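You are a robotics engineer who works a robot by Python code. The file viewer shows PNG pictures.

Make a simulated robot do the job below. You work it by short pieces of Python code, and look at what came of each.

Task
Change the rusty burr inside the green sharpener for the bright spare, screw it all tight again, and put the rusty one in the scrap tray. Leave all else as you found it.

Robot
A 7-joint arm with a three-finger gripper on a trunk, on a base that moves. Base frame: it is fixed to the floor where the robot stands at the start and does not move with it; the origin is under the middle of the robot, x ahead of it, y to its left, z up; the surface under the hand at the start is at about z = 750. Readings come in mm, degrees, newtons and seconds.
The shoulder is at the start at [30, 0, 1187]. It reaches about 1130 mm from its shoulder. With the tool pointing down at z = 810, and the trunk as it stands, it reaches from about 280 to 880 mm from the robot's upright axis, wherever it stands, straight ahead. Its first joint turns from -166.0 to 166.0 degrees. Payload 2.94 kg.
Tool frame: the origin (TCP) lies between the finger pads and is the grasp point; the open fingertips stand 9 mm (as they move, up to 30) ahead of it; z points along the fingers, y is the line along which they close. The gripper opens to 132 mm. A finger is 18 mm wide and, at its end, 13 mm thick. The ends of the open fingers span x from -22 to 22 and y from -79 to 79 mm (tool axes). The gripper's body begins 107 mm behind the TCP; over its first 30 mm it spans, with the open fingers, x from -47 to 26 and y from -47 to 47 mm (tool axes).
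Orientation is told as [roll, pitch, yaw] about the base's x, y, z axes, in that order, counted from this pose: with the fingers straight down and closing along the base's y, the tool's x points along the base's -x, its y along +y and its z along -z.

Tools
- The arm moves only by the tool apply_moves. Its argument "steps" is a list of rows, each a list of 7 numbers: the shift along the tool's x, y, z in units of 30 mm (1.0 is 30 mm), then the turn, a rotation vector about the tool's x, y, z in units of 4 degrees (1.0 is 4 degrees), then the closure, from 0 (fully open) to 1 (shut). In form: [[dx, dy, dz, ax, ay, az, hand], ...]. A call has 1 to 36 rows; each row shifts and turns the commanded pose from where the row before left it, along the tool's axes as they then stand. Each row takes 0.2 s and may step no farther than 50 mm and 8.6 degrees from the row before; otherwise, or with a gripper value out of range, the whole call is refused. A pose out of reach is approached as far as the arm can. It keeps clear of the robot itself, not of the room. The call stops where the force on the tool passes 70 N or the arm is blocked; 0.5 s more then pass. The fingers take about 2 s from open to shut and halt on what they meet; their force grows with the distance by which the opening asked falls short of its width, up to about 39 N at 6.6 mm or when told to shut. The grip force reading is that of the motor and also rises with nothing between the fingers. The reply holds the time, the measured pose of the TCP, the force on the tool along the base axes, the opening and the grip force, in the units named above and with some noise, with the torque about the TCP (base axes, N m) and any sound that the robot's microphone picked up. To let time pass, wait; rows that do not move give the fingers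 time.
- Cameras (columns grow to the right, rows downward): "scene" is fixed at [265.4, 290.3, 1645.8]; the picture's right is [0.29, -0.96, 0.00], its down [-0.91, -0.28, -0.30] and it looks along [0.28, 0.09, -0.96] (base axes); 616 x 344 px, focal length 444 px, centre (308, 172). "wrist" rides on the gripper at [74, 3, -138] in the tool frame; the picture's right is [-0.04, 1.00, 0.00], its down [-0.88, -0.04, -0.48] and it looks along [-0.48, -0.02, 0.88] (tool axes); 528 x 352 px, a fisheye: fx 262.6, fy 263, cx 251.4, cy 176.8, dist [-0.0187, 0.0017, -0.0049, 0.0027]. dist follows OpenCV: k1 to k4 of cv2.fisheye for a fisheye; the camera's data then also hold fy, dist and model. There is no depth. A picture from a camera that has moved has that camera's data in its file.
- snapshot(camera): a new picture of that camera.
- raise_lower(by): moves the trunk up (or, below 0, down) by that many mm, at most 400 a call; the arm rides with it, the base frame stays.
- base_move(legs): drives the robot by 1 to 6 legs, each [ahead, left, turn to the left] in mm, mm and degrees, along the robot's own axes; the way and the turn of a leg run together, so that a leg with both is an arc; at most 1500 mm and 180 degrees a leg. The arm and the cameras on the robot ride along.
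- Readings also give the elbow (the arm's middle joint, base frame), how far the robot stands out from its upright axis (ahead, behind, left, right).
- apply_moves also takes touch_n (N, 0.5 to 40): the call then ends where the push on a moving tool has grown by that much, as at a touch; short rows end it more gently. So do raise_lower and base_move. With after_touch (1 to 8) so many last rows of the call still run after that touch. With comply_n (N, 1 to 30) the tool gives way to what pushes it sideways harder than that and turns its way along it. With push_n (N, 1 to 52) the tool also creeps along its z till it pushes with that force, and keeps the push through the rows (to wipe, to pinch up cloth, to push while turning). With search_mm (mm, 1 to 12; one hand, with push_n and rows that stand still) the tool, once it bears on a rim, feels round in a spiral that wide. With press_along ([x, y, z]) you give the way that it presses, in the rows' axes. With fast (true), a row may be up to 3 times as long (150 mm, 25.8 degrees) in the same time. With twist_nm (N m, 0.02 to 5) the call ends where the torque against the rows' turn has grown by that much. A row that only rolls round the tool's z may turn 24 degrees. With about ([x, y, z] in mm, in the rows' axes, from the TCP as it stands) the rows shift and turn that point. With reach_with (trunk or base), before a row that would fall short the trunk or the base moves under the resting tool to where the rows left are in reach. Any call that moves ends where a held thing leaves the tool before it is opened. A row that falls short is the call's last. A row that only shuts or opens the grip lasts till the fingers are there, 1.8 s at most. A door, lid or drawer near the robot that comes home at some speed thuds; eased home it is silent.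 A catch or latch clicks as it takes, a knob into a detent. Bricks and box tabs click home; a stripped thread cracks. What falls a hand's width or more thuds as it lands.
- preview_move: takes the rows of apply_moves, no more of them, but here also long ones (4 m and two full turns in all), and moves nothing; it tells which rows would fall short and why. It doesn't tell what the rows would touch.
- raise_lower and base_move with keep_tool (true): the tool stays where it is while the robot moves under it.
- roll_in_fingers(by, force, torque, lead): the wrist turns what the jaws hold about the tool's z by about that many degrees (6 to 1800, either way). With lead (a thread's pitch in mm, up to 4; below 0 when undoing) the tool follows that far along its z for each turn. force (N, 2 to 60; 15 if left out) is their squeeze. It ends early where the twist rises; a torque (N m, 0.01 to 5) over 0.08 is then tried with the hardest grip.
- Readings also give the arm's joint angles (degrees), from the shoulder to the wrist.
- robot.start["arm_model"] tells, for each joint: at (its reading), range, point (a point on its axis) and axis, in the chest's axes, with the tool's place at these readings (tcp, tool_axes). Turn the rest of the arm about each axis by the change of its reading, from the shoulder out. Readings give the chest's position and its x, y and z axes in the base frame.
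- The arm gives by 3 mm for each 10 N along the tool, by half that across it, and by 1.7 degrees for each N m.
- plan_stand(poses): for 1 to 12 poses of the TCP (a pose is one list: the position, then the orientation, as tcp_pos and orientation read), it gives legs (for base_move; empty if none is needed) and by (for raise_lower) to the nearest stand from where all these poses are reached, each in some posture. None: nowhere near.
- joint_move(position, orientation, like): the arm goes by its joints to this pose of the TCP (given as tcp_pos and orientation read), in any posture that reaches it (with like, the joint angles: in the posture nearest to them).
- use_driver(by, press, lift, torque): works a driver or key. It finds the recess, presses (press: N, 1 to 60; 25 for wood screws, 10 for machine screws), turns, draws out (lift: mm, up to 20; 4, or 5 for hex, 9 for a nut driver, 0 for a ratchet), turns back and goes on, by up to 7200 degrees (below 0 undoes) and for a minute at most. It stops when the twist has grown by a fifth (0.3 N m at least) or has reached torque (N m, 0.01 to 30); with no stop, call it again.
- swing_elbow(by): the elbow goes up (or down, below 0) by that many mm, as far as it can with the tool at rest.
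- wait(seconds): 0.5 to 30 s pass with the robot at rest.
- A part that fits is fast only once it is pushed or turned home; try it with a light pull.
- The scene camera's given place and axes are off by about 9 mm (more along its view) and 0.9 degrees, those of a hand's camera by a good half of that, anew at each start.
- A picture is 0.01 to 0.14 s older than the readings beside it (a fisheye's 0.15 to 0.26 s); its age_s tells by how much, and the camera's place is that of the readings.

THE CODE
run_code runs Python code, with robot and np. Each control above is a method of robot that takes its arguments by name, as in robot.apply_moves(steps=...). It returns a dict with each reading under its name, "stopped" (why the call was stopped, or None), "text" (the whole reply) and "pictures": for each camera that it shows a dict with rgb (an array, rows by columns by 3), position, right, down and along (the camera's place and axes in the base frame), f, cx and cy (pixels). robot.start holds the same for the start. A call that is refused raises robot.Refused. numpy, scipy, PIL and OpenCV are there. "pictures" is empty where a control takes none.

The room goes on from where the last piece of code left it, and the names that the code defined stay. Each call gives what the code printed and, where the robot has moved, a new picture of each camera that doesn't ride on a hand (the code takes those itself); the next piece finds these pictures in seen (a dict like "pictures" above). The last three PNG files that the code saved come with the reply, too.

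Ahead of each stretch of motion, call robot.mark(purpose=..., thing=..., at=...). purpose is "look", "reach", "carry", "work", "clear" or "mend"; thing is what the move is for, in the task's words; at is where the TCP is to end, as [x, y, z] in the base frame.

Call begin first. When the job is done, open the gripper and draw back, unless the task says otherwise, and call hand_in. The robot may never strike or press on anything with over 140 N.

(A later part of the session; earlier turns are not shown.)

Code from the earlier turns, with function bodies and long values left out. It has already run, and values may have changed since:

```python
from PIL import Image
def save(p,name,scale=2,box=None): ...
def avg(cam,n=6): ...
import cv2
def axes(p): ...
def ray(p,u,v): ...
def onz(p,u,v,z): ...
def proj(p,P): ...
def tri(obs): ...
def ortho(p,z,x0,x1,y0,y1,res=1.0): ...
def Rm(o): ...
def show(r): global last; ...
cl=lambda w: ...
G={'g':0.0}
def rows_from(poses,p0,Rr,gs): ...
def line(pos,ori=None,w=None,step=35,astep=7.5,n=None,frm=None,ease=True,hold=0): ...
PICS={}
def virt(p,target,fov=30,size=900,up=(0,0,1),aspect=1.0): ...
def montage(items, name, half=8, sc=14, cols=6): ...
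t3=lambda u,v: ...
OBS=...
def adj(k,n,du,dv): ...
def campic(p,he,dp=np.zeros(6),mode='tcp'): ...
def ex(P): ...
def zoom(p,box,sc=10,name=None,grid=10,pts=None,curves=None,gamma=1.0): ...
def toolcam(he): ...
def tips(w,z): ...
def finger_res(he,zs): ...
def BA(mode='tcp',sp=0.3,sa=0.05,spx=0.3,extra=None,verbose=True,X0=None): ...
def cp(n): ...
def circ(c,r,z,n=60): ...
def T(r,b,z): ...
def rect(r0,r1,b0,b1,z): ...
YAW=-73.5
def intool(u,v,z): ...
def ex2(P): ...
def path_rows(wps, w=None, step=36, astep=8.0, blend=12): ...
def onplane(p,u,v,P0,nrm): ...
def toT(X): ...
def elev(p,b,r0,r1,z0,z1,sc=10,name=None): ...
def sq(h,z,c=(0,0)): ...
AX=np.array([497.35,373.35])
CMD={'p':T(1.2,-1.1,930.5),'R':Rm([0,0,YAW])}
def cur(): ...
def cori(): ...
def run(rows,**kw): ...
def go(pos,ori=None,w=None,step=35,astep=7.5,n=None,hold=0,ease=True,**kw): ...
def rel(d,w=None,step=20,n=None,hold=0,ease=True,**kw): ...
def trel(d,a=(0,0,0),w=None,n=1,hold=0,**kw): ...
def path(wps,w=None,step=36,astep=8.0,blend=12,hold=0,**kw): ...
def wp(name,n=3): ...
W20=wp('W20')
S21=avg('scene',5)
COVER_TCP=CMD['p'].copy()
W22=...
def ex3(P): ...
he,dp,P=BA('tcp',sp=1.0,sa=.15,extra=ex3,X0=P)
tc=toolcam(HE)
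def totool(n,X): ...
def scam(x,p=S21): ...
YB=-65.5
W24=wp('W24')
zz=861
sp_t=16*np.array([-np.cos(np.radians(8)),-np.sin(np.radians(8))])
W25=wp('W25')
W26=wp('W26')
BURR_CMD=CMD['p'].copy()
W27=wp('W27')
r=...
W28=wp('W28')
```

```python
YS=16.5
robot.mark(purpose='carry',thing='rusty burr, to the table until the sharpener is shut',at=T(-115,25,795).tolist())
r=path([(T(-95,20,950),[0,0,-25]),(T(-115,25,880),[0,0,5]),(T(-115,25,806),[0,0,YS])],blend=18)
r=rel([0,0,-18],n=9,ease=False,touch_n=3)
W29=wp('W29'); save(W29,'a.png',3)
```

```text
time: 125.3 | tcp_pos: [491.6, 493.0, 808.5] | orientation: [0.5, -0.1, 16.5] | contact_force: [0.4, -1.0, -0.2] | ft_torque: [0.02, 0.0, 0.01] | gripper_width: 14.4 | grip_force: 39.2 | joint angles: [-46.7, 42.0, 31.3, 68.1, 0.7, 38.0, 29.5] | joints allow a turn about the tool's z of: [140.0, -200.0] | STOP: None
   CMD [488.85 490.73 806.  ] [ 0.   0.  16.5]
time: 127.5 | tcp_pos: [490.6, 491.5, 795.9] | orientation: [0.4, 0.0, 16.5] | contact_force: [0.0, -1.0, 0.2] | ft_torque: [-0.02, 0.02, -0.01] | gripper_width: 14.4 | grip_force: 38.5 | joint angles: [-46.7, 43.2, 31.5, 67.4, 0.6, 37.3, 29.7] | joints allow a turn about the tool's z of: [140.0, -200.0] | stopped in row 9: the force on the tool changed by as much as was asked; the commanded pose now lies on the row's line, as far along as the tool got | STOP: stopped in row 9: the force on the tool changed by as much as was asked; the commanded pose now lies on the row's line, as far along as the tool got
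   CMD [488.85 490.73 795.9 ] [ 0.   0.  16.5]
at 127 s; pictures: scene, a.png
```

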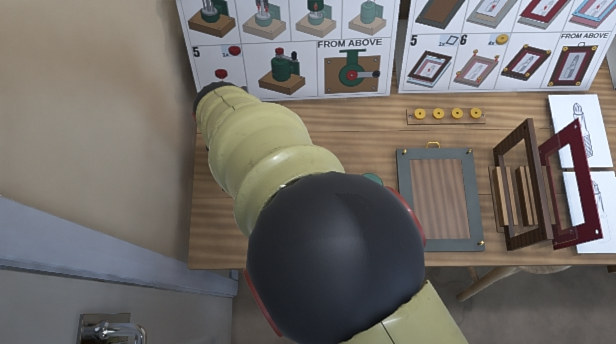

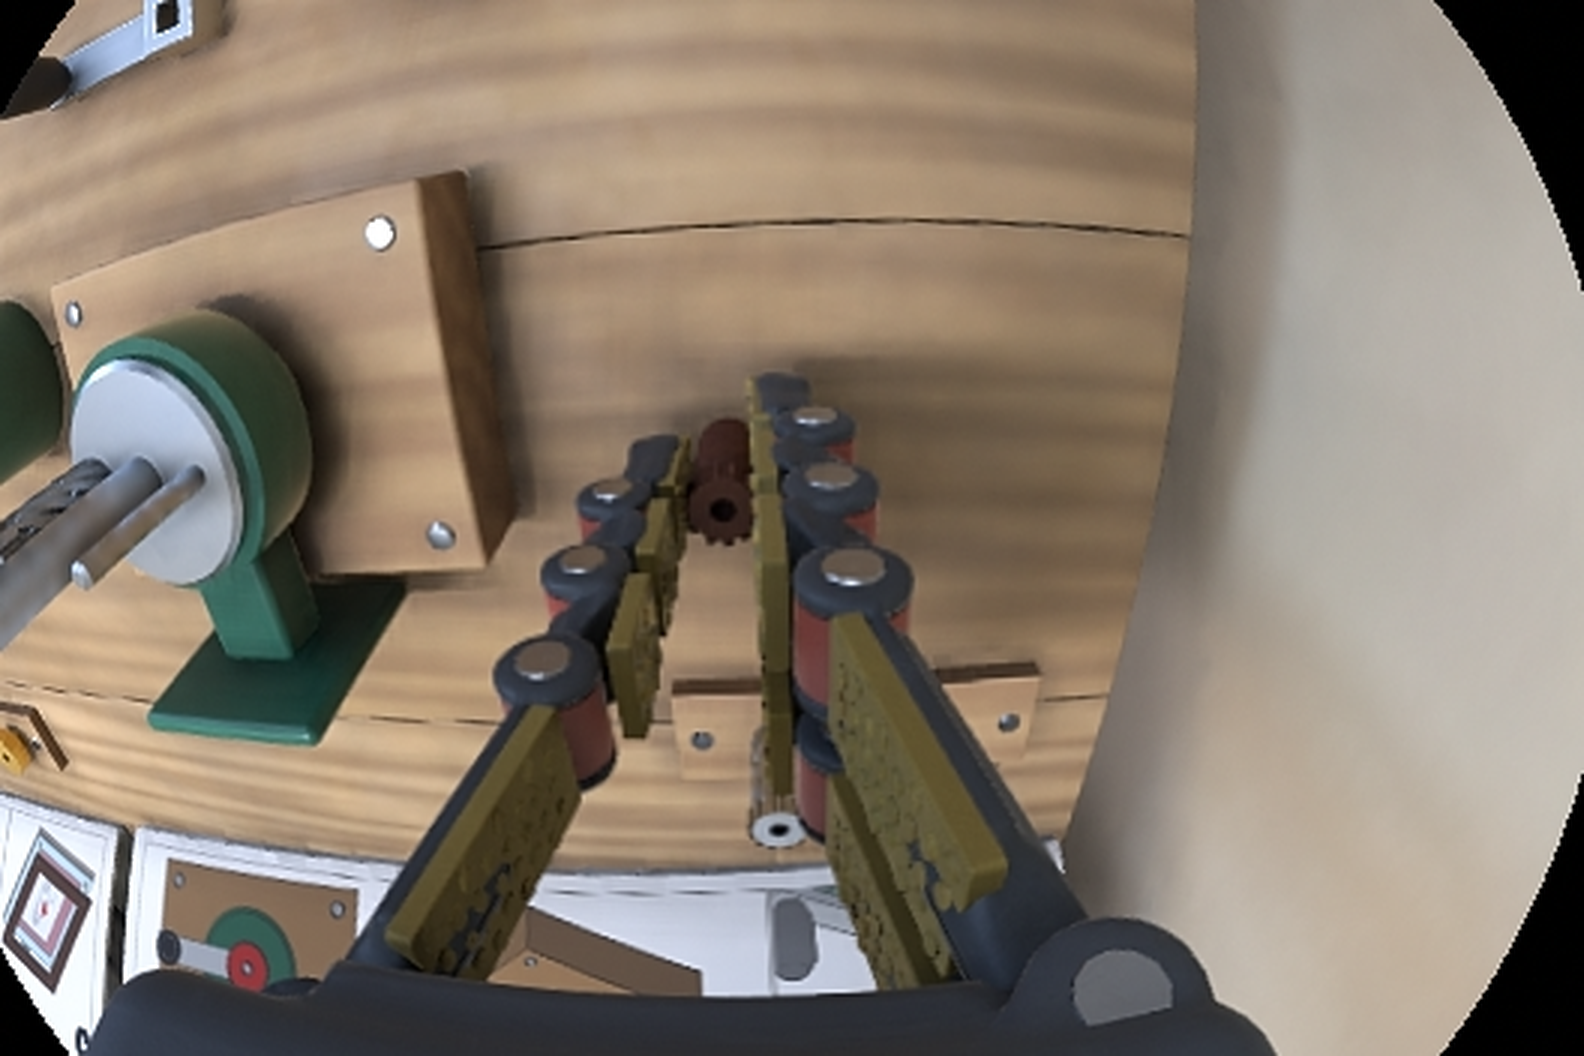

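```python
RUST_CMD=CMD['p'].copy()
robot.mark(purpose='clear',thing='rusty burr',at=[*RUST_CMD[:2],840])
r=trel([0,0,0],w=30); W30=wp('W30')
for k,uv in {'FL':t3(380,233),'BL':t3(441,534),'FR':t3(73,314),'PR':t3(702,740),'PL':t3(1009,722),'spare':t3(778,830),'pin':t3(80,577)}.items(): OBS[k]['W29']=uv
he,dp,P=BA('tcp',sp=1.0,sa=.15,extra=ex3,X0=P,verbose=False); HE=he.copy(); tc=toolcam(HE)
print(dp['W29'],toT(P['pin']),toT(P['spare']),toT(W29['tcp']+dp['W29'][:3]),totool('W29',P['spare']))
X,e=tri([(cp('W29'),*t3(247,968)),(cp('W21'),*t3(1487,380)),(cp('W0'),*t3(889,813))]);print(toT(X),e)
X,e=tri([(cp('W5'),*t3(188,755)),(cp('W1'),*t3(1447,428)),(cp('W2'),*t3(1405,42))]);print(toT(X),e)
print(toT(onz(cp('W29'),*t3(700,875),750)),toT(onz(cp('W29'),*t3(1190,237),750)))
Image.fromarray(np.hstack([zoom(p,(200,110,290,290),6) for p in (W29,W30)])).save('a.png')
```

```text
time: 128.2 | tcp_pos: [489.3, 492.7, 794.3] | orientation: [0.4, 0.0, 16.6] | contact_force: [-0.5, -0.4, 0.7] | mean force: [-0.08, 0.07, 0.04] | ft_torque: [-0.02, 0.02, -0.01] | gripper_width: 30.0 | grip_force: 0.1 | joint angles: [-46.8, 43.2, 31.5, 67.4, 0.6, 37.3, 29.7] | joints allow a turn about the tool's z of: [140.0, -200.0] | STOP: None
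   CMD [488.85 490.73 795.9 ] [ 0.   0.  16.5]
tcp cost 57.9 he [-2.07  7.83  6.25  0.21 -0.27 -0.01] sd [0.3  0.29 0.63 0.07 0.08 0.12] tips [28.51 27.02  8.93]
[-0.29  0.07 -0.14  0.07 -0.03 -0.05] [-15.83  -0.09 850.94] [-125.02  119.26  791.92] [-115.4    26.64  795.76] [-92.62   9.52   4.  ]
[103.26 226.48 801.07] [array([0. , 0.2]), array([-0.7, -0. ]), array([0.2, 0.2])]
[-136.91  250.84  861.71] [array([0.2, 0. ]), array([-0.1,  0.1]), array([ 0.3, -0. ])]
[-95.19 196.14 750.  ] [-232.84  -26.08  750.  ]
at 128 s; pictures: scene, a.png
```

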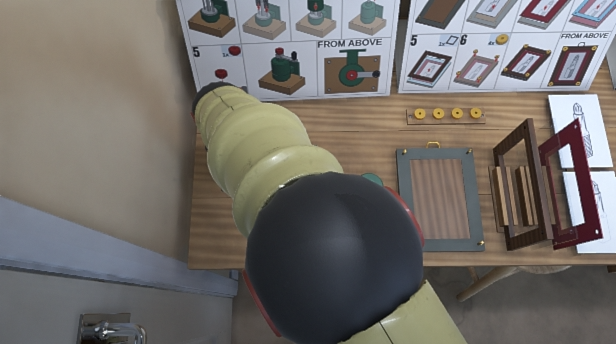

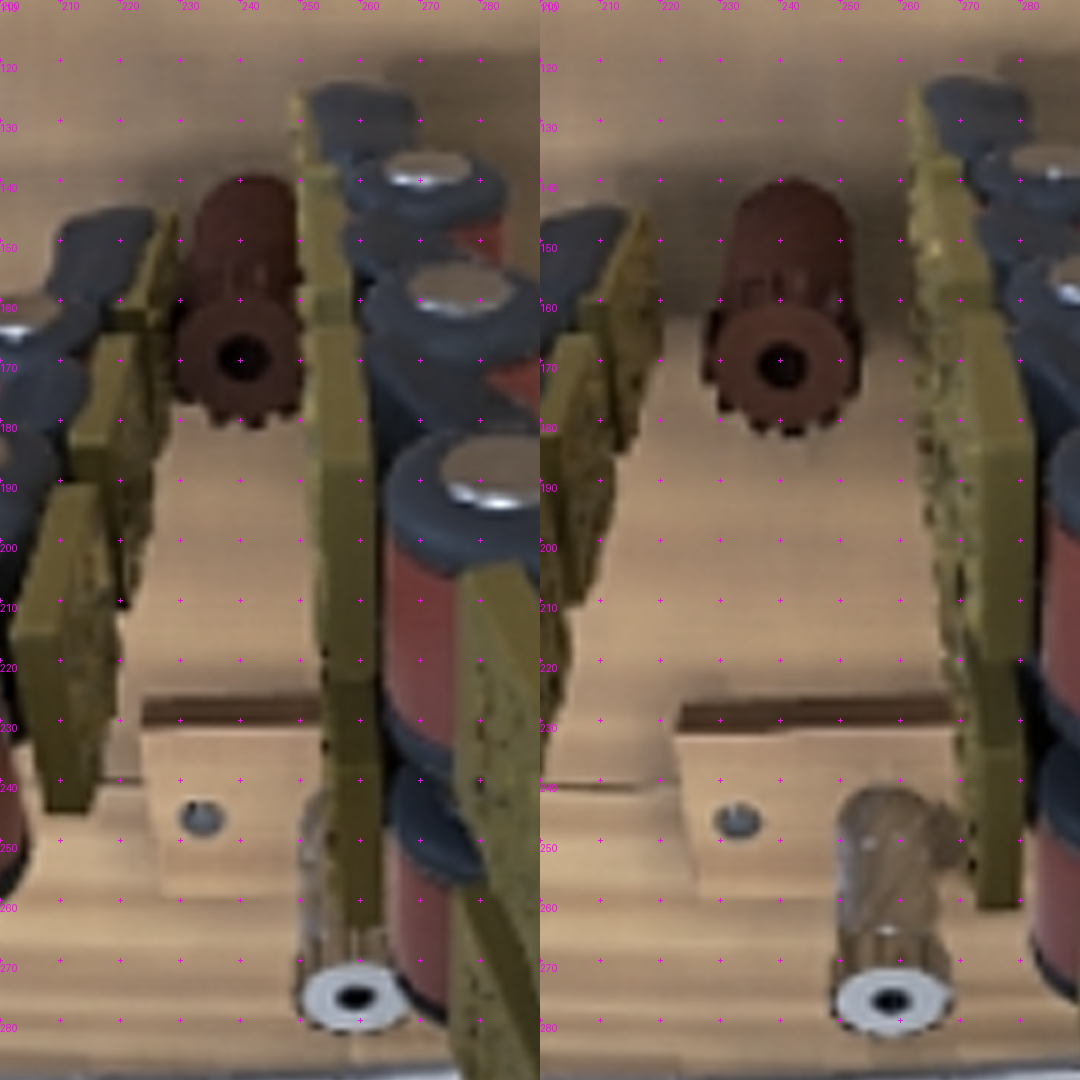

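```python
robot.mark(purpose='reach',thing='bright spare burr',at=T(-124.4,119.3,801.5).tolist())
r=path([([*RUST_CMD[:2],838],[0,0,YS]),(T(-120,70,850),[0,0,YS]),(T(-124,117.7,842),[0,0,YS]),(T(-124,117.7,801.5),[0,0,YS])],step=22,blend=9,hold=2)
W31=wp('W31')
bm=lambda: [proj(tc,circ([0,.6],7.5,9.5)),proj(tc,circ([0,.6],2.5,9.5)),proj(tc,circ([0,.6],6.7,45.5))]
zoom(W31,(200,110,290,200),10,'a.png',curves=bm())
```

```text
time: 130.7 | tcp_pos: [577.6, 527.6, 801.7] | orientation: [0.3, -0.2, 16.6] | contact_force: [-0.3, -0.9, 0.2] | mean force: [0.0, -0.42, -0.18] | ft_torque: [-0.02, 0.02, 0.0] | gripper_width: 30.0 | grip_force: 0.0 | joint angles: [-43.9, 55.7, 22.9, 52.5, 0.3, 48.2, 27.1] | joints allow a turn about the tool's z of: [140.0, -200.0] | STOP: None
   CMD [575.24 525.54 801.5 ] [ 0.   0.  16.5]
at 131 s; pictures: scene, a.png
```

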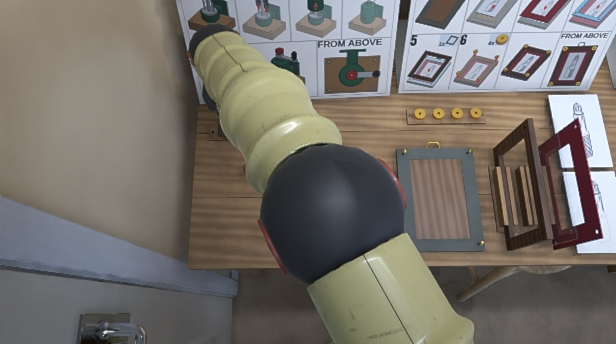

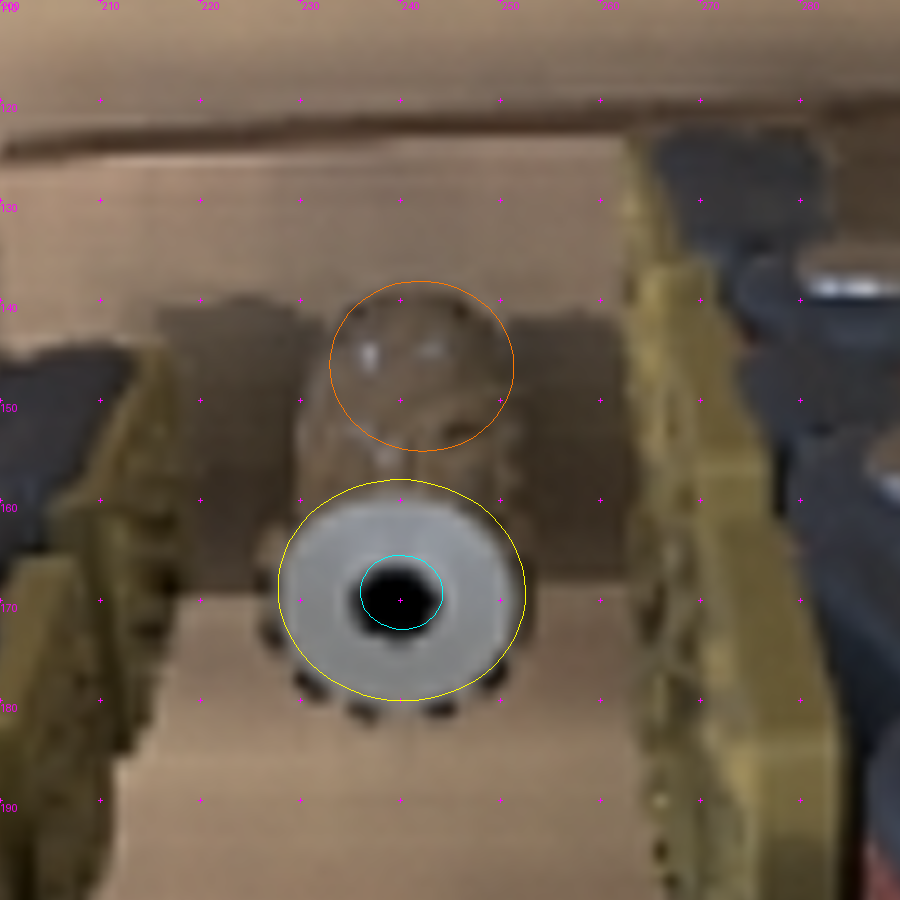

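```python
G['g']=1.0
r=trel([-0.4,-0.3,0],hold=4)
robot.mark(purpose='carry',thing='bright spare burr, onto the free pin',at=T(-16,-.6,861).tolist())
r=rel([0,0,24],n=5,ease=False,touch_n=15)
if not r['stopped']:
    r=path([(T(-122,112,890),[0,0,8]),(T(-70,55,955),[0,0,-30]),([*BURR_CMD[:2],945],[0,0,YB])],blend=18,hold=2)
W32=wp('W32')
Image.fromarray(np.hstack([zoom(p,(200,85,280,205),10) for p in (W28,W32)])).save('a.png')
```

```text
time: 132.7 | tcp_pos: [577.9, 527.4, 801.4] | orientation: [0.3, -0.2, 16.6] | contact_force: [-0.1, -0.1, -0.2] | mean force: [0.07, 0.1, -0.37] | ft_torque: [0.01, -0.01, 0.02] | gripper_width: 14.5 | grip_force: 38.5 | joint angles: [-43.9, 55.8, 22.9, 52.4, 0.3, 48.3, 27.1] | joints allow a turn about the tool's z of: [140.0, -200.0] | STOP: None
   CMD [575.7  525.37 801.5 ] [ 0.   0.  16.5]
time: 134.1 | tcp_pos: [576.7, 526.8, 825.8] | orientation: [0.3, -0.2, 16.6] | contact_force: [0.1, 0.1, -0.4] | ft_torque: [-0.02, 0.01, -0.02] | gripper_width: 14.5 | grip_force: 39.3 | joint angles: [-43.8, 53.6, 22.7, 53.6, 0.3, 49.5, 27.1] | joints allow a turn about the tool's z of: [140.0, -200.0] | STOP: None
   CMD [575.7  525.37 825.5 ] [ 0.   0.  16.5]
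time: 137.2 | tcp_pos: [490.8, 389.2, 943.8] | orientation: [-0.1, -0.1, -65.3] | contact_force: [-0.3, -0.1, 0.0] | mean force: [-0.08, 0.06, -0.48] | ft_torque: [-0.03, 0.02, 0.03] | gripper_width: 14.5 | grip_force: 38.8 | joint angles: [-40.1, 21.8, 32.2, 83.6, 0.0, 42.3, 105.3] | joints allow a turn about the tool's z of: [60.0, -270.0] | STOP: None
   CMD [490.13 387.17 945.  ] [  0.    0.  -65.5]
at 137 s; pictures: scene, a.png
```

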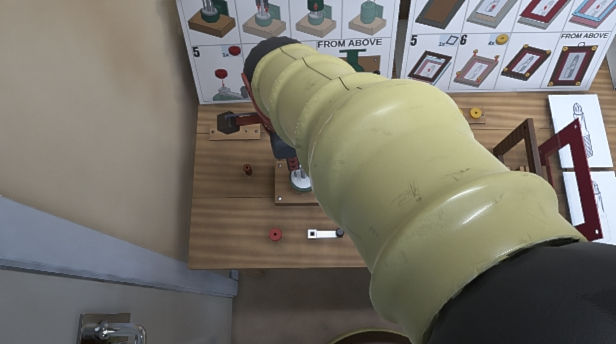

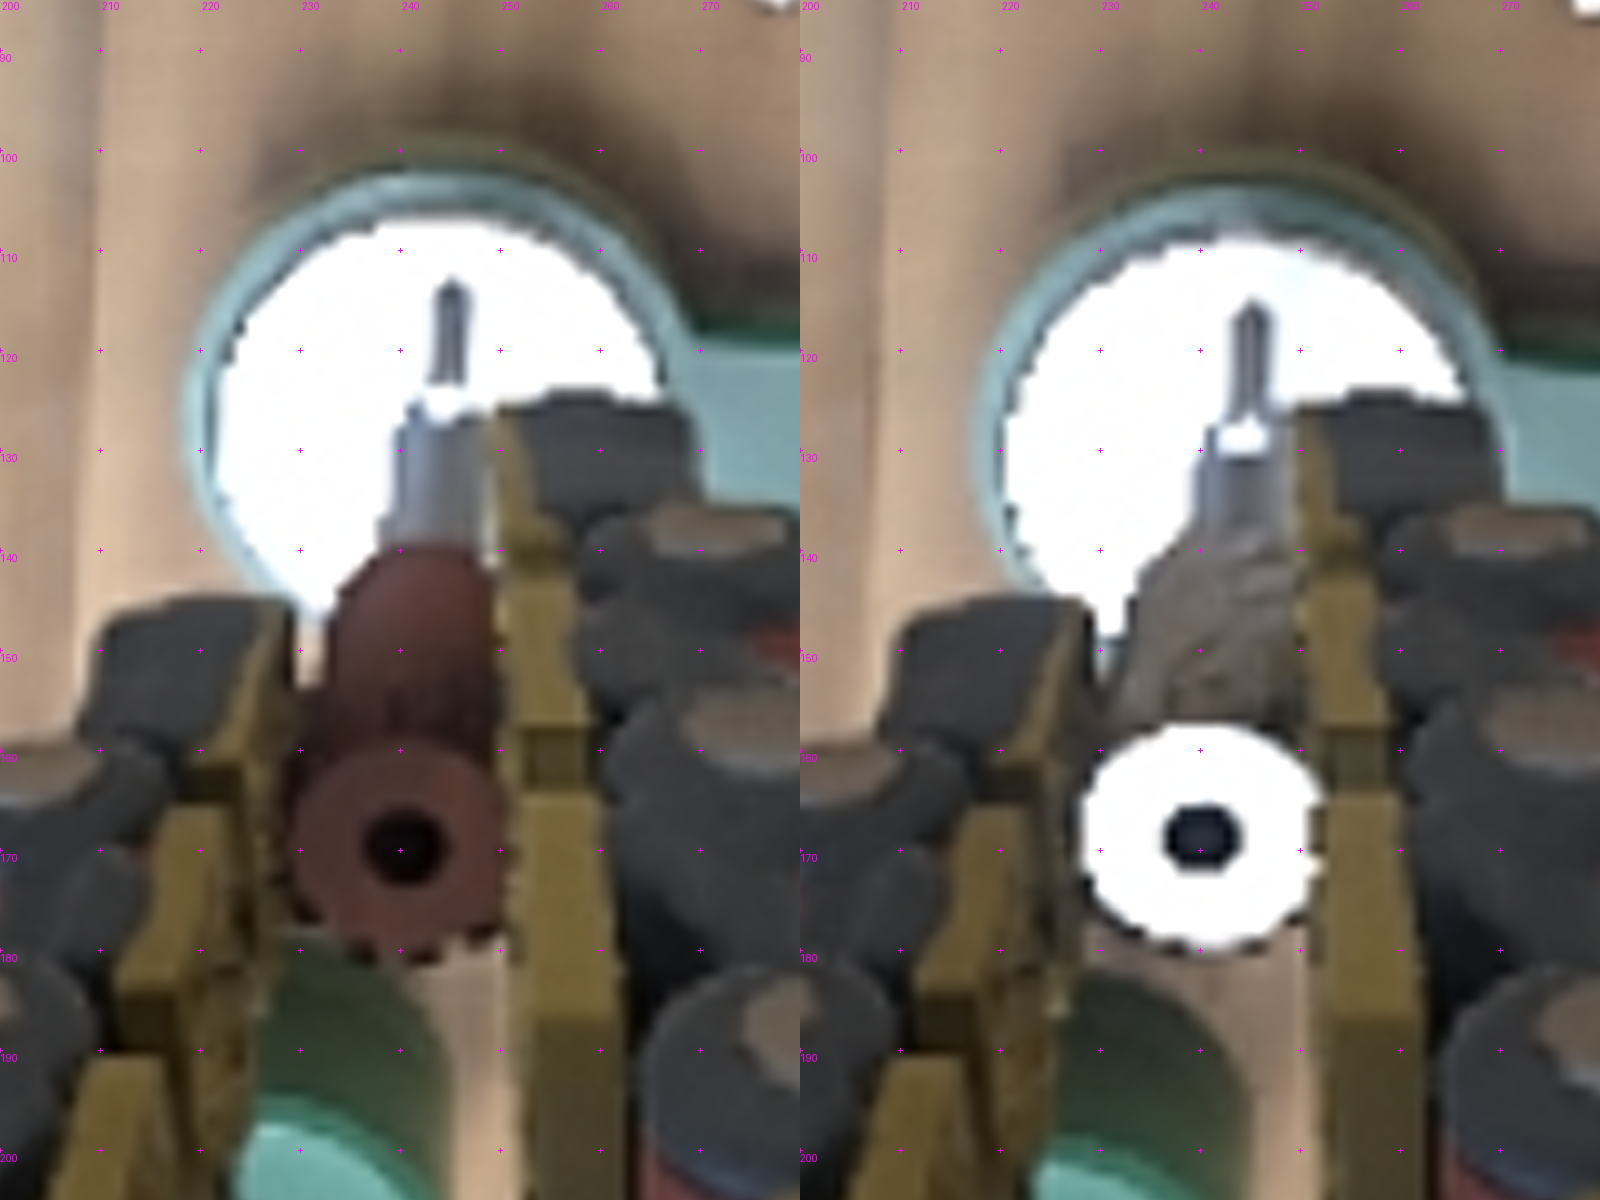

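```python
print(intool(244.2,128.8,93.5),intool(240.2,168.7,10.3))
r=rel([0,0,-42],n=9,ease=False,touch_n=4)
W33=wp('W33')
Image.fromarray(np.hstack([zoom(p,(200,95,285,205),10) for p in (W27,W33)])).save('a.png')
def shift(pa,pb,box):
    u0,v0,u1,v1=box; g=lambda p: cv2.GaussianBlur(cv2.cvtColor(p['rgb'],cv2.COLOR_RGB2GRAY).astype(np.float32),(0,0),.7)
    m=8;t=g(pa)[v0:v1,u0:u1];im=g(pb)[v0-m:v1+m,u0-m:u1+m];c=cv2.matchTemplate(im,t,cv2.TM_CCOEFF_NORMED);j,i=np.unravel_index(c.argmax(),c.shape)
    if not(0<i<2*m and 0<j<2*m): return None
    f=lambda a,b,d:(a-d)/(2*(a-2*b+d))
    return np.array([i-m+f(*c[j,i-1:i+2]),j-m+f(*c[j-1:j+2,i]),c.max()])
def cmp(na,nb,keys=('FL','BL','nutT','PR')):
    for k in keys:
        u,v=proj(cp(na),P[k]).astype(int)
        if v>17: print(k,(u,v),shift(PICS[na],PICS[nb],(u-8,v-8,u+9,v+9)))
cmp('W27','W33');print('rim',shift(W27,W33,(208,105,275,122)),'spindle',shift(W27,W33,(232,184,250,197)),'cover',shift(W27,W33,(224,196,250,250)))
```

```text
[-2.11  0.63 93.5 ] [-0.02  0.59 10.3 ]
time: 139.7 | tcp_pos: [491.7, 387.0, 901.2] | orientation: [0.0, 0.3, -65.5] | contact_force: [0.3, 0.2, -0.8] | ft_torque: [0.0, -0.01, 0.0] | gripper_width: 14.5 | grip_force: 38.3 | joint angles: [-40.0, 24.8, 34.0, 82.8, 0.3, 38.1, 105.3] | joints allow a turn about the tool's z of: [60.0, -270.0] | STOP: None
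   CMD [490.13 387.17 903.  ] [  0.    0.  -65.5]
FL (np.int64(212), np.int64(81)) [-1.28  1.    0.98]
BL (np.int64(283), np.int64(87)) [-1.07  0.97  0.99]
nutT (np.int64(151), np.int64(70)) [-1.03  0.91  1.  ]
PR (np.int64(362), np.int64(50)) [-0.42  0.84  0.85]
rim [-0.93  1.29  0.99] spindle [-2.16  1.86  0.95] cover [-1.01  0.44  0.99]
at 140 s; pictures: scene, a.png
```

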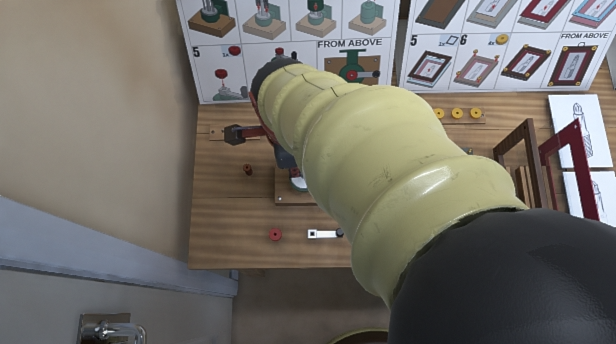

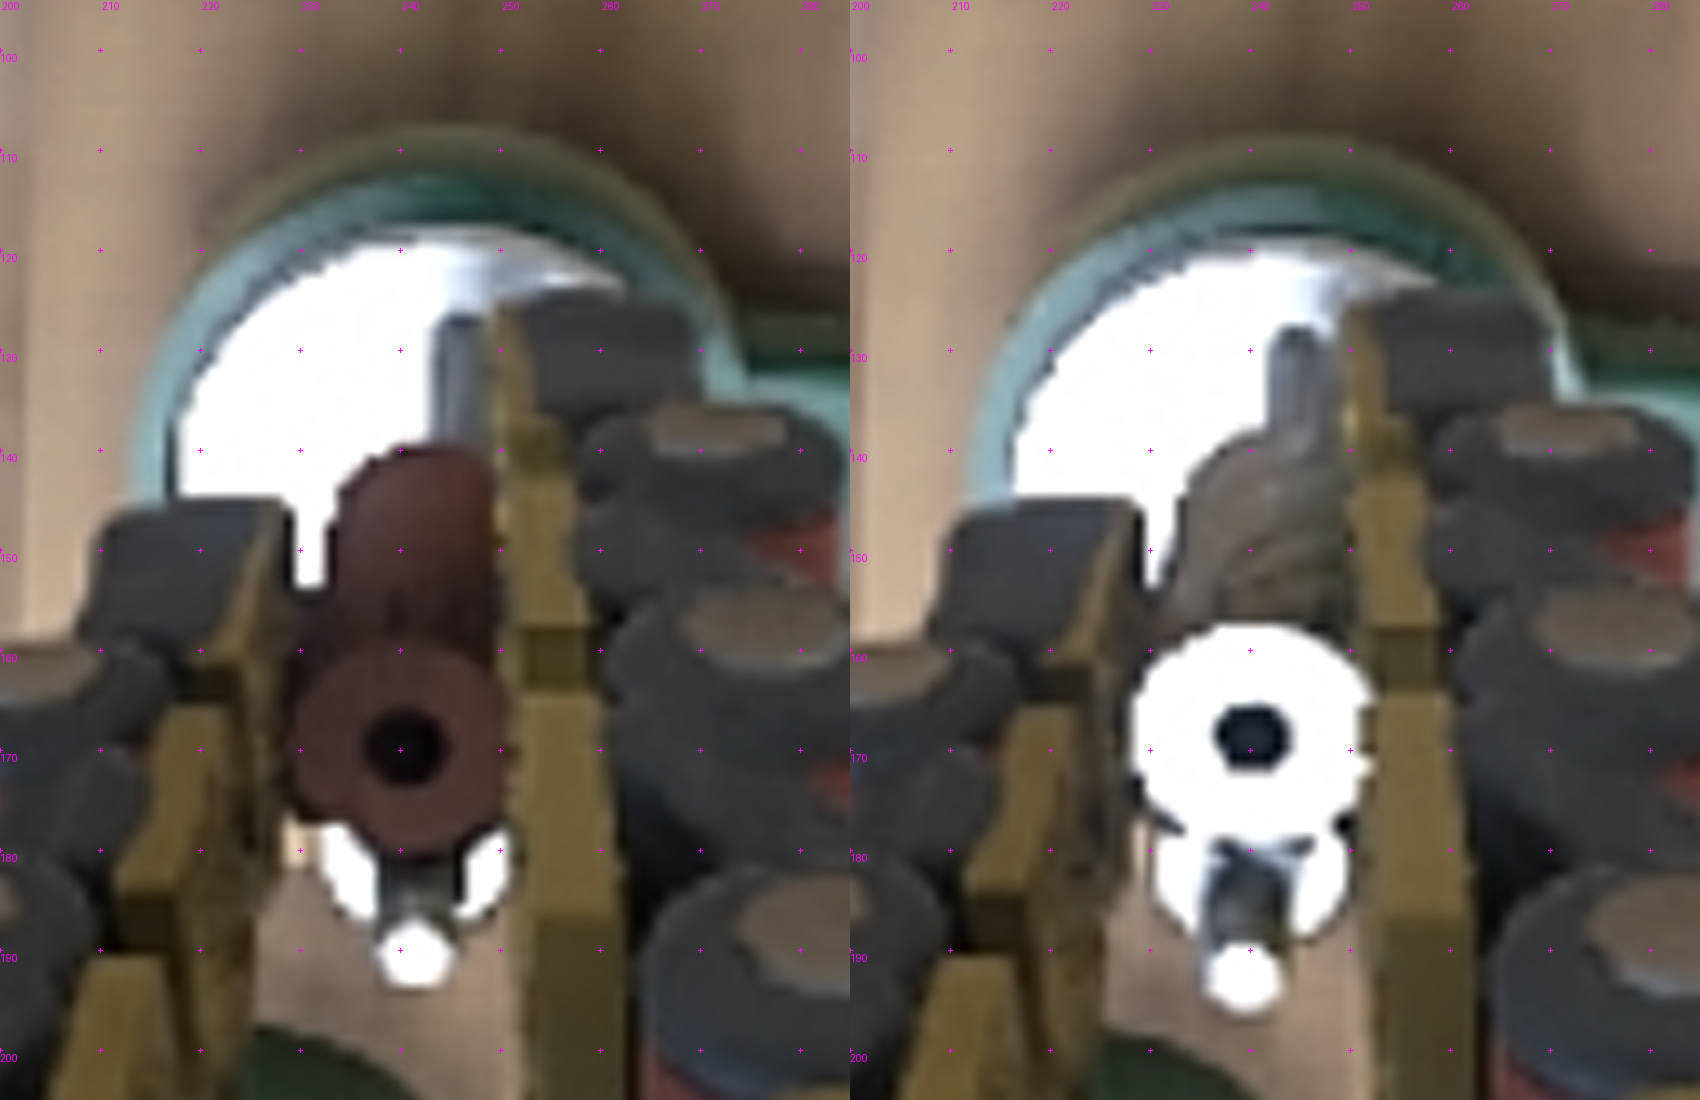

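```python
for nm,zz,pb,sp,top in(('W27',903.3,(246.2,126.5),(241.4,190.8),(240.5,169.6)),('W33',902,(244.6,127.6),(239.3,192.6),(240.2,168.7)),('W26',861.5,None,(234.7,234.2),(240.7,169.7))):
    print(nm,'pin from base',None if pb is None else intool(*pb,zz-815)-[2.2,0,0],'from spindle',intool(*sp,zz-891.5)[:2]-sp_t,'burr top',intool(*top,9.8), PICS[nm]['position'])
print('burr bottom',intool(242.3,139.3,45.5)-[6.7,0,0],intool(241.6,138.2,46)-[6.7,0,0])
```

```text
W27 pin from base [-0.55  2.73 88.3 ] from spindle [-0.86  2.46] burr top [-0.39  0.77  9.8 ] [ 462.5  454.  1041.7]
W33 pin from base [-1.08  1.33 87.  ] from spindle [-1.36  1.13] burr top [0.23 0.63 9.8 ] [ 463.6  456.2 1037.7]
W26 pin from base None from spindle [-1.11  0.42] burr top [-0.46  0.89  9.8 ] [463.7 456.5 998.4]
burr bottom [-0.93  1.01 45.5 ] [-0.25  0.53 46.  ]
at 140 s; pictures: none, as the robot has not moved
```

```python
g=G['g']
r=run([[-0.8/30,0.8/30,1.5/30,0,0,0,g]]+[[0,0,1.5/30,0,0,0,g]]*6+[[0,0,3/30,0,0,0,g]]*9+[[0,0,1.5/30,0,0,0,g]]*6,touch_n=5)
W34=wp('W34')
Image.fromarray(np.hstack([zoom(p,(200,110,285,245),8) for p in (W26,W34)])).save('a.png')
```

```text
time: 144.5 | tcp_pos: [492.7, 387.6, 859.9] | orientation: [0.0, 0.3, -65.5] | contact_force: [-2.9, 0.4, -0.2] | ft_torque: [0.03, 0.03, -0.01] | gripper_width: 14.5 | grip_force: 39.2 | joint angles: [-39.8, 28.4, 35.3, 81.2, 0.3, 34.7, 105.1] | joints allow a turn about the tool's z of: [60.0, -270.0] | stopped in row 21: the force on the tool changed by as much as was asked; the commanded pose now lies on the row's line, as far along as the tool got | STOP: stopped in row 21: the force on the tool changed by as much as was asked; the commanded pose now lies on the row's line, as far along as the tool got
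   CMD [491.19 386.77 859.9 ] [  0.    0.  -65.5]
at 144 s; pictures: scene, a.png
```

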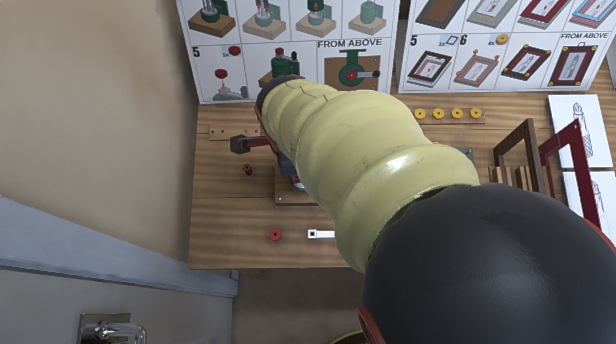

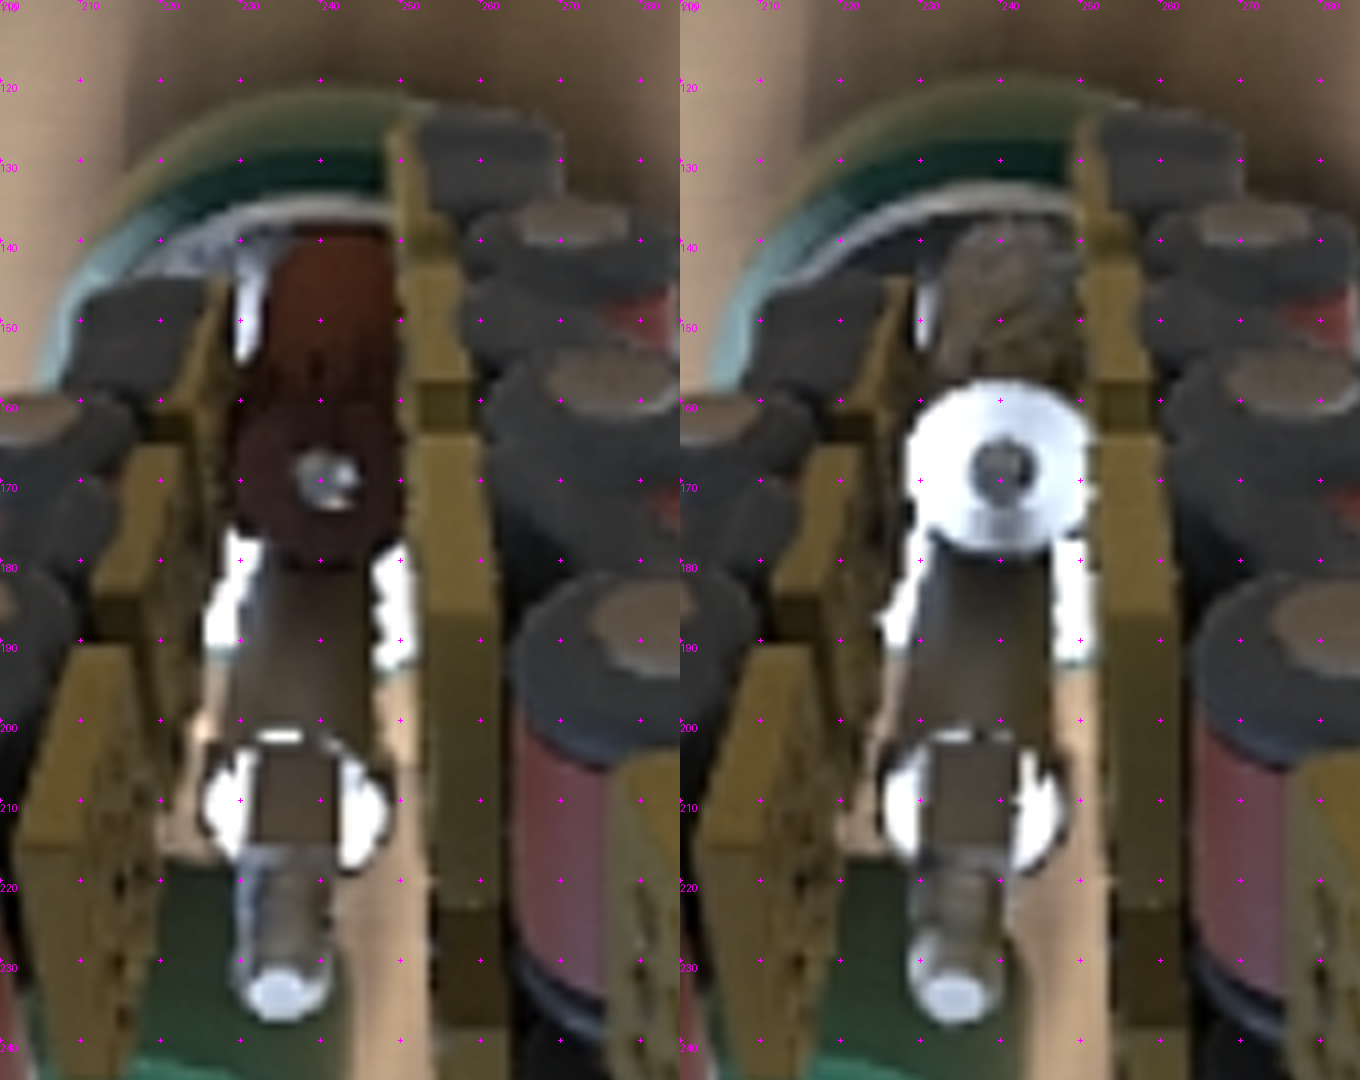

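```python
robot.mark(purpose='clear',thing='bright spare burr',at=[*CMD['p'][:2],940])
r=trel([0,-0.4,0],w=34)
robot.mark(purpose='reach',thing='green cover',at=COVER_TCP.tolist())
r=path([([*CMD['p'][:2],925],[0,0,YB]),(T(-5,-2,952),[0,0,-68]),(T(85,-14,940),[0,0,YAW]),([*COVER_TCP[:2],885],[0,0,YAW]),([*COVER_TCP[:2],826.5],[0,0,YAW])],step=30,blend=12,hold=2)
W35=wp('W35'); S35=avg('scene',5)
Image.fromarray(np.hstack([zoom(p,(280,150,325,200),16) for p in (S21,S35)])).save('b.png')
Image.fromarray(np.hstack([zoom(p,(195,95,285,195),9,pts=[proj(tc,[0,.5,19.5])]) for p in (W22,W35)])).save('a.png')
```

```text
time: 145.7 | tcp_pos: [494.0, 389.4, 858.8] | orientation: [-0.1, 0.2, -65.5] | contact_force: [0.1, -0.4, -0.5] | ft_torque: [0.0, 0.03, -0.01] | gripper_width: 34.2 | grip_force: 0.0 | joint angles: [-39.9, 28.5, 35.3, 81.1, 0.3, 34.8, 105.2] | joints allow a turn about the tool's z of: [60.0, -270.0] | STOP: None
   CMD [490.83 386.61 859.9 ] [  0.    0.  -65.5]
time: 148.5 | tcp_pos: [517.7, 244.5, 826.9] | orientation: [0.2, 0.2, -73.5] | contact_force: [-0.8, -0.6, 5.9] | mean force: [0.39, -0.45, 4.44] | ft_torque: [-0.02, -0.01, 0.03] | gripper_width: 34.2 | grip_force: 0.0 | joint angles: [-26.5, 24.9, 40.2, 87.8, 0.5, 26.8, 99.5] | joints allow a turn about the tool's z of: [70.0, -270.0] | STOP: None
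   CMD [514.88 242.99 826.5 ] [  0.    0.  -73.5]
at 149 s; pictures: scene, b.png, a.png
```

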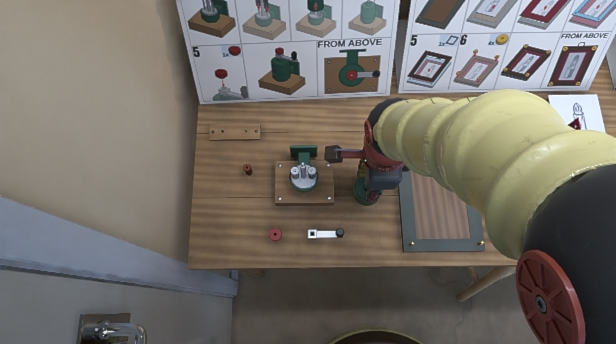

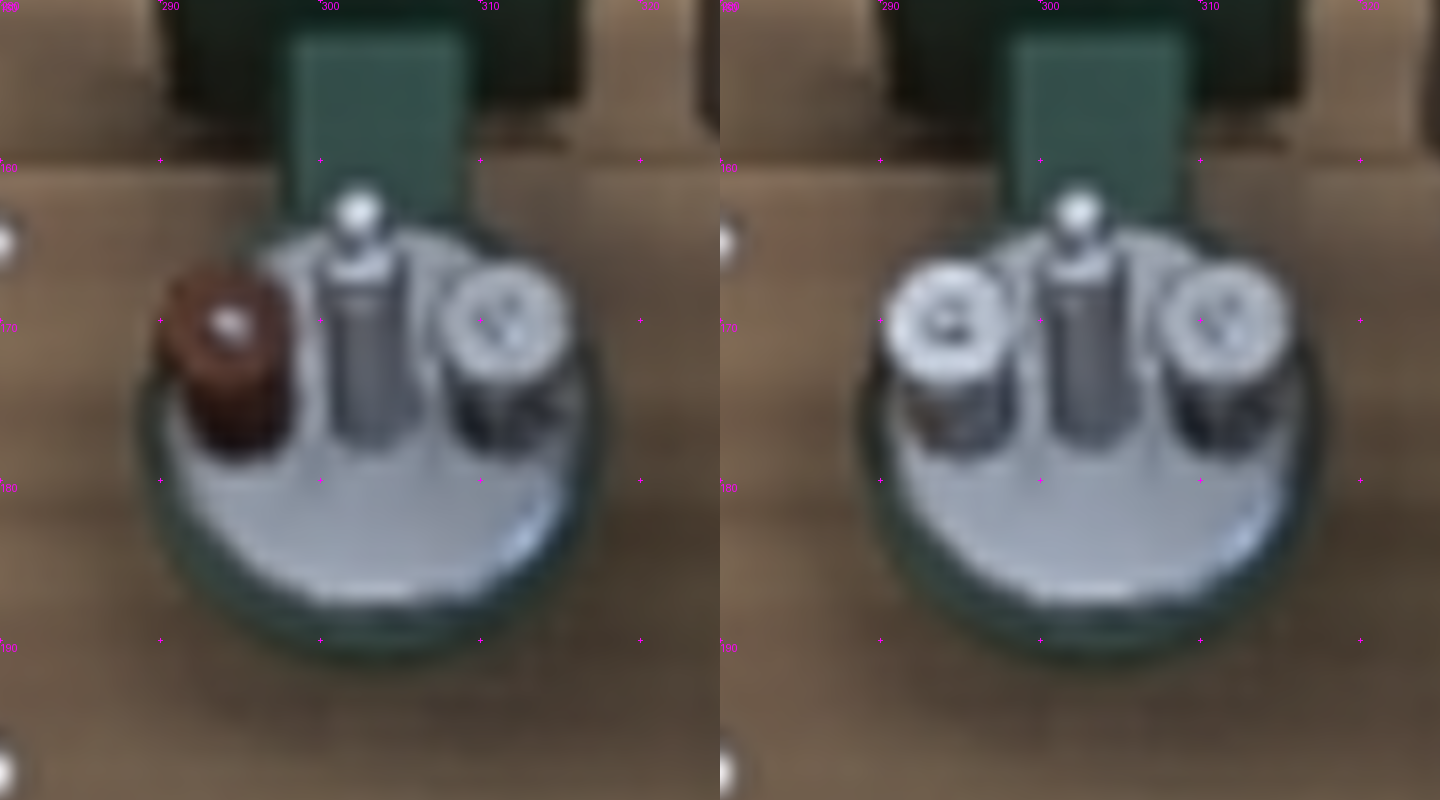

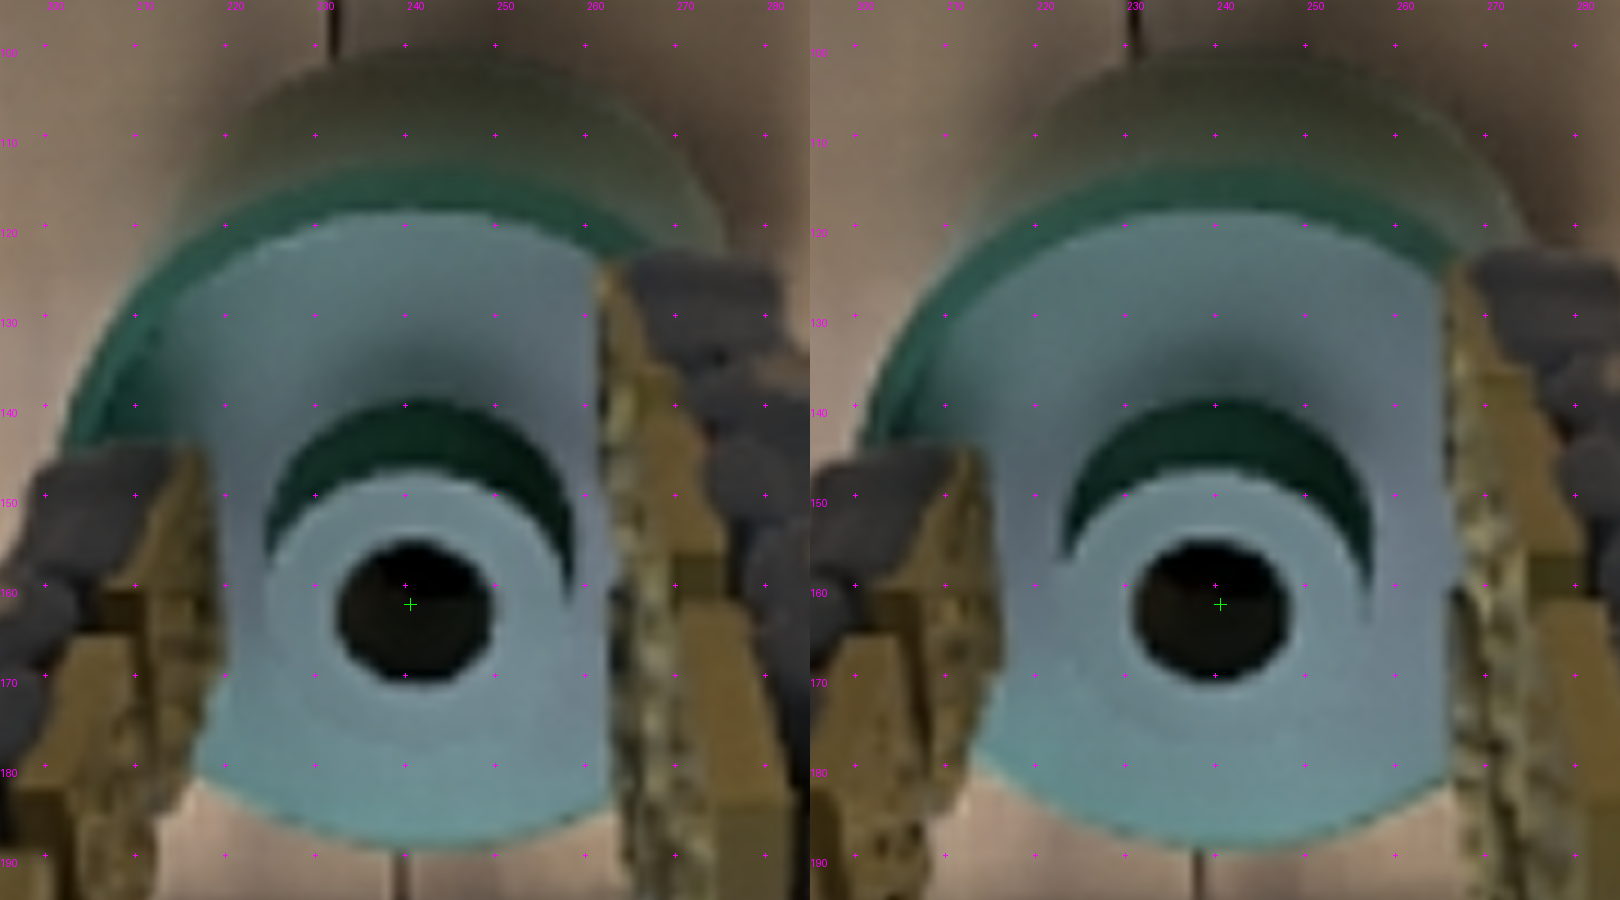

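```python
CMD['p'][2]-=1.5
G['g']=1.0
r=trel([0,-0.7,-2.5],hold=4)
robot.mark(purpose='carry',thing='green cover, back onto the sharpener',at=[*AX,888])
r=path([([*CMD['p'][:2],945],[0,0,YAW]),(T(75,-12,995),[0,0,YAW]),(T(0,-0.9,985),[0,0,YAW])],blend=18,hold=2)
W36=wp('W36')
for nm in ('W19','W20','W36'): 
    print(nm,PICS[nm]['position'])
pr={k:proj(cp('W36'),P[k]) for k in ('FL','BL','nutT','PR','y1')}
montage([(k,W36,*pr[k]) for k in pr],'b.png')
Image.fromarray(np.hstack([zoom(p,(195,75,285,195),9,pts=[proj(tc,[0,.5,19.5])]) for p in (W20,W36)])).save('a.png')
```

```text
time: 149.7 | tcp_pos: [516.1, 245.4, 827.2] | orientation: [-0.1, 0.0, -73.4] | contact_force: [0.6, 0.3, 0.1] | mean force: [-0.16, -0.14, 0.25] | ft_torque: [0.01, 0.02, -0.03] | gripper_width: 22.2 | grip_force: 28.9 | joint angles: [-26.7, 24.7, 40.2, 88.0, 0.2, 26.9, 99.9] | joints allow a turn about the tool's z of: [70.0, -270.0] | STOP: None
   CMD [514.21 242.8  827.5 ] [  0.    0.  -73.5]
time: 152.3 | tcp_pos: [498.1, 374.2, 982.1] | orientation: [0.1, 0.1, -73.5] | contact_force: [-0.3, 0.3, -1.2] | mean force: [-0.03, 0.28, -1.41] | ft_torque: [-0.01, -0.01, 0.03] | gripper_width: 22.2 | grip_force: 39.5 | joint angles: [-38.6, 18.3, 30.9, 85.2, 0.1, 45.1, 112.0] | joints allow a turn about the tool's z of: [60.0, -280.0] | STOP: None
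   CMD [496.49 373.1  985.  ] [  0.    0.  -73.5]
W19 [ 476.   445.6 1055.8]
W20 [ 476.7  444.2 1136.5]
W36 [ 477.4  446.  1120.3]
at 152 s; pictures: scene, b.png, a.png
```

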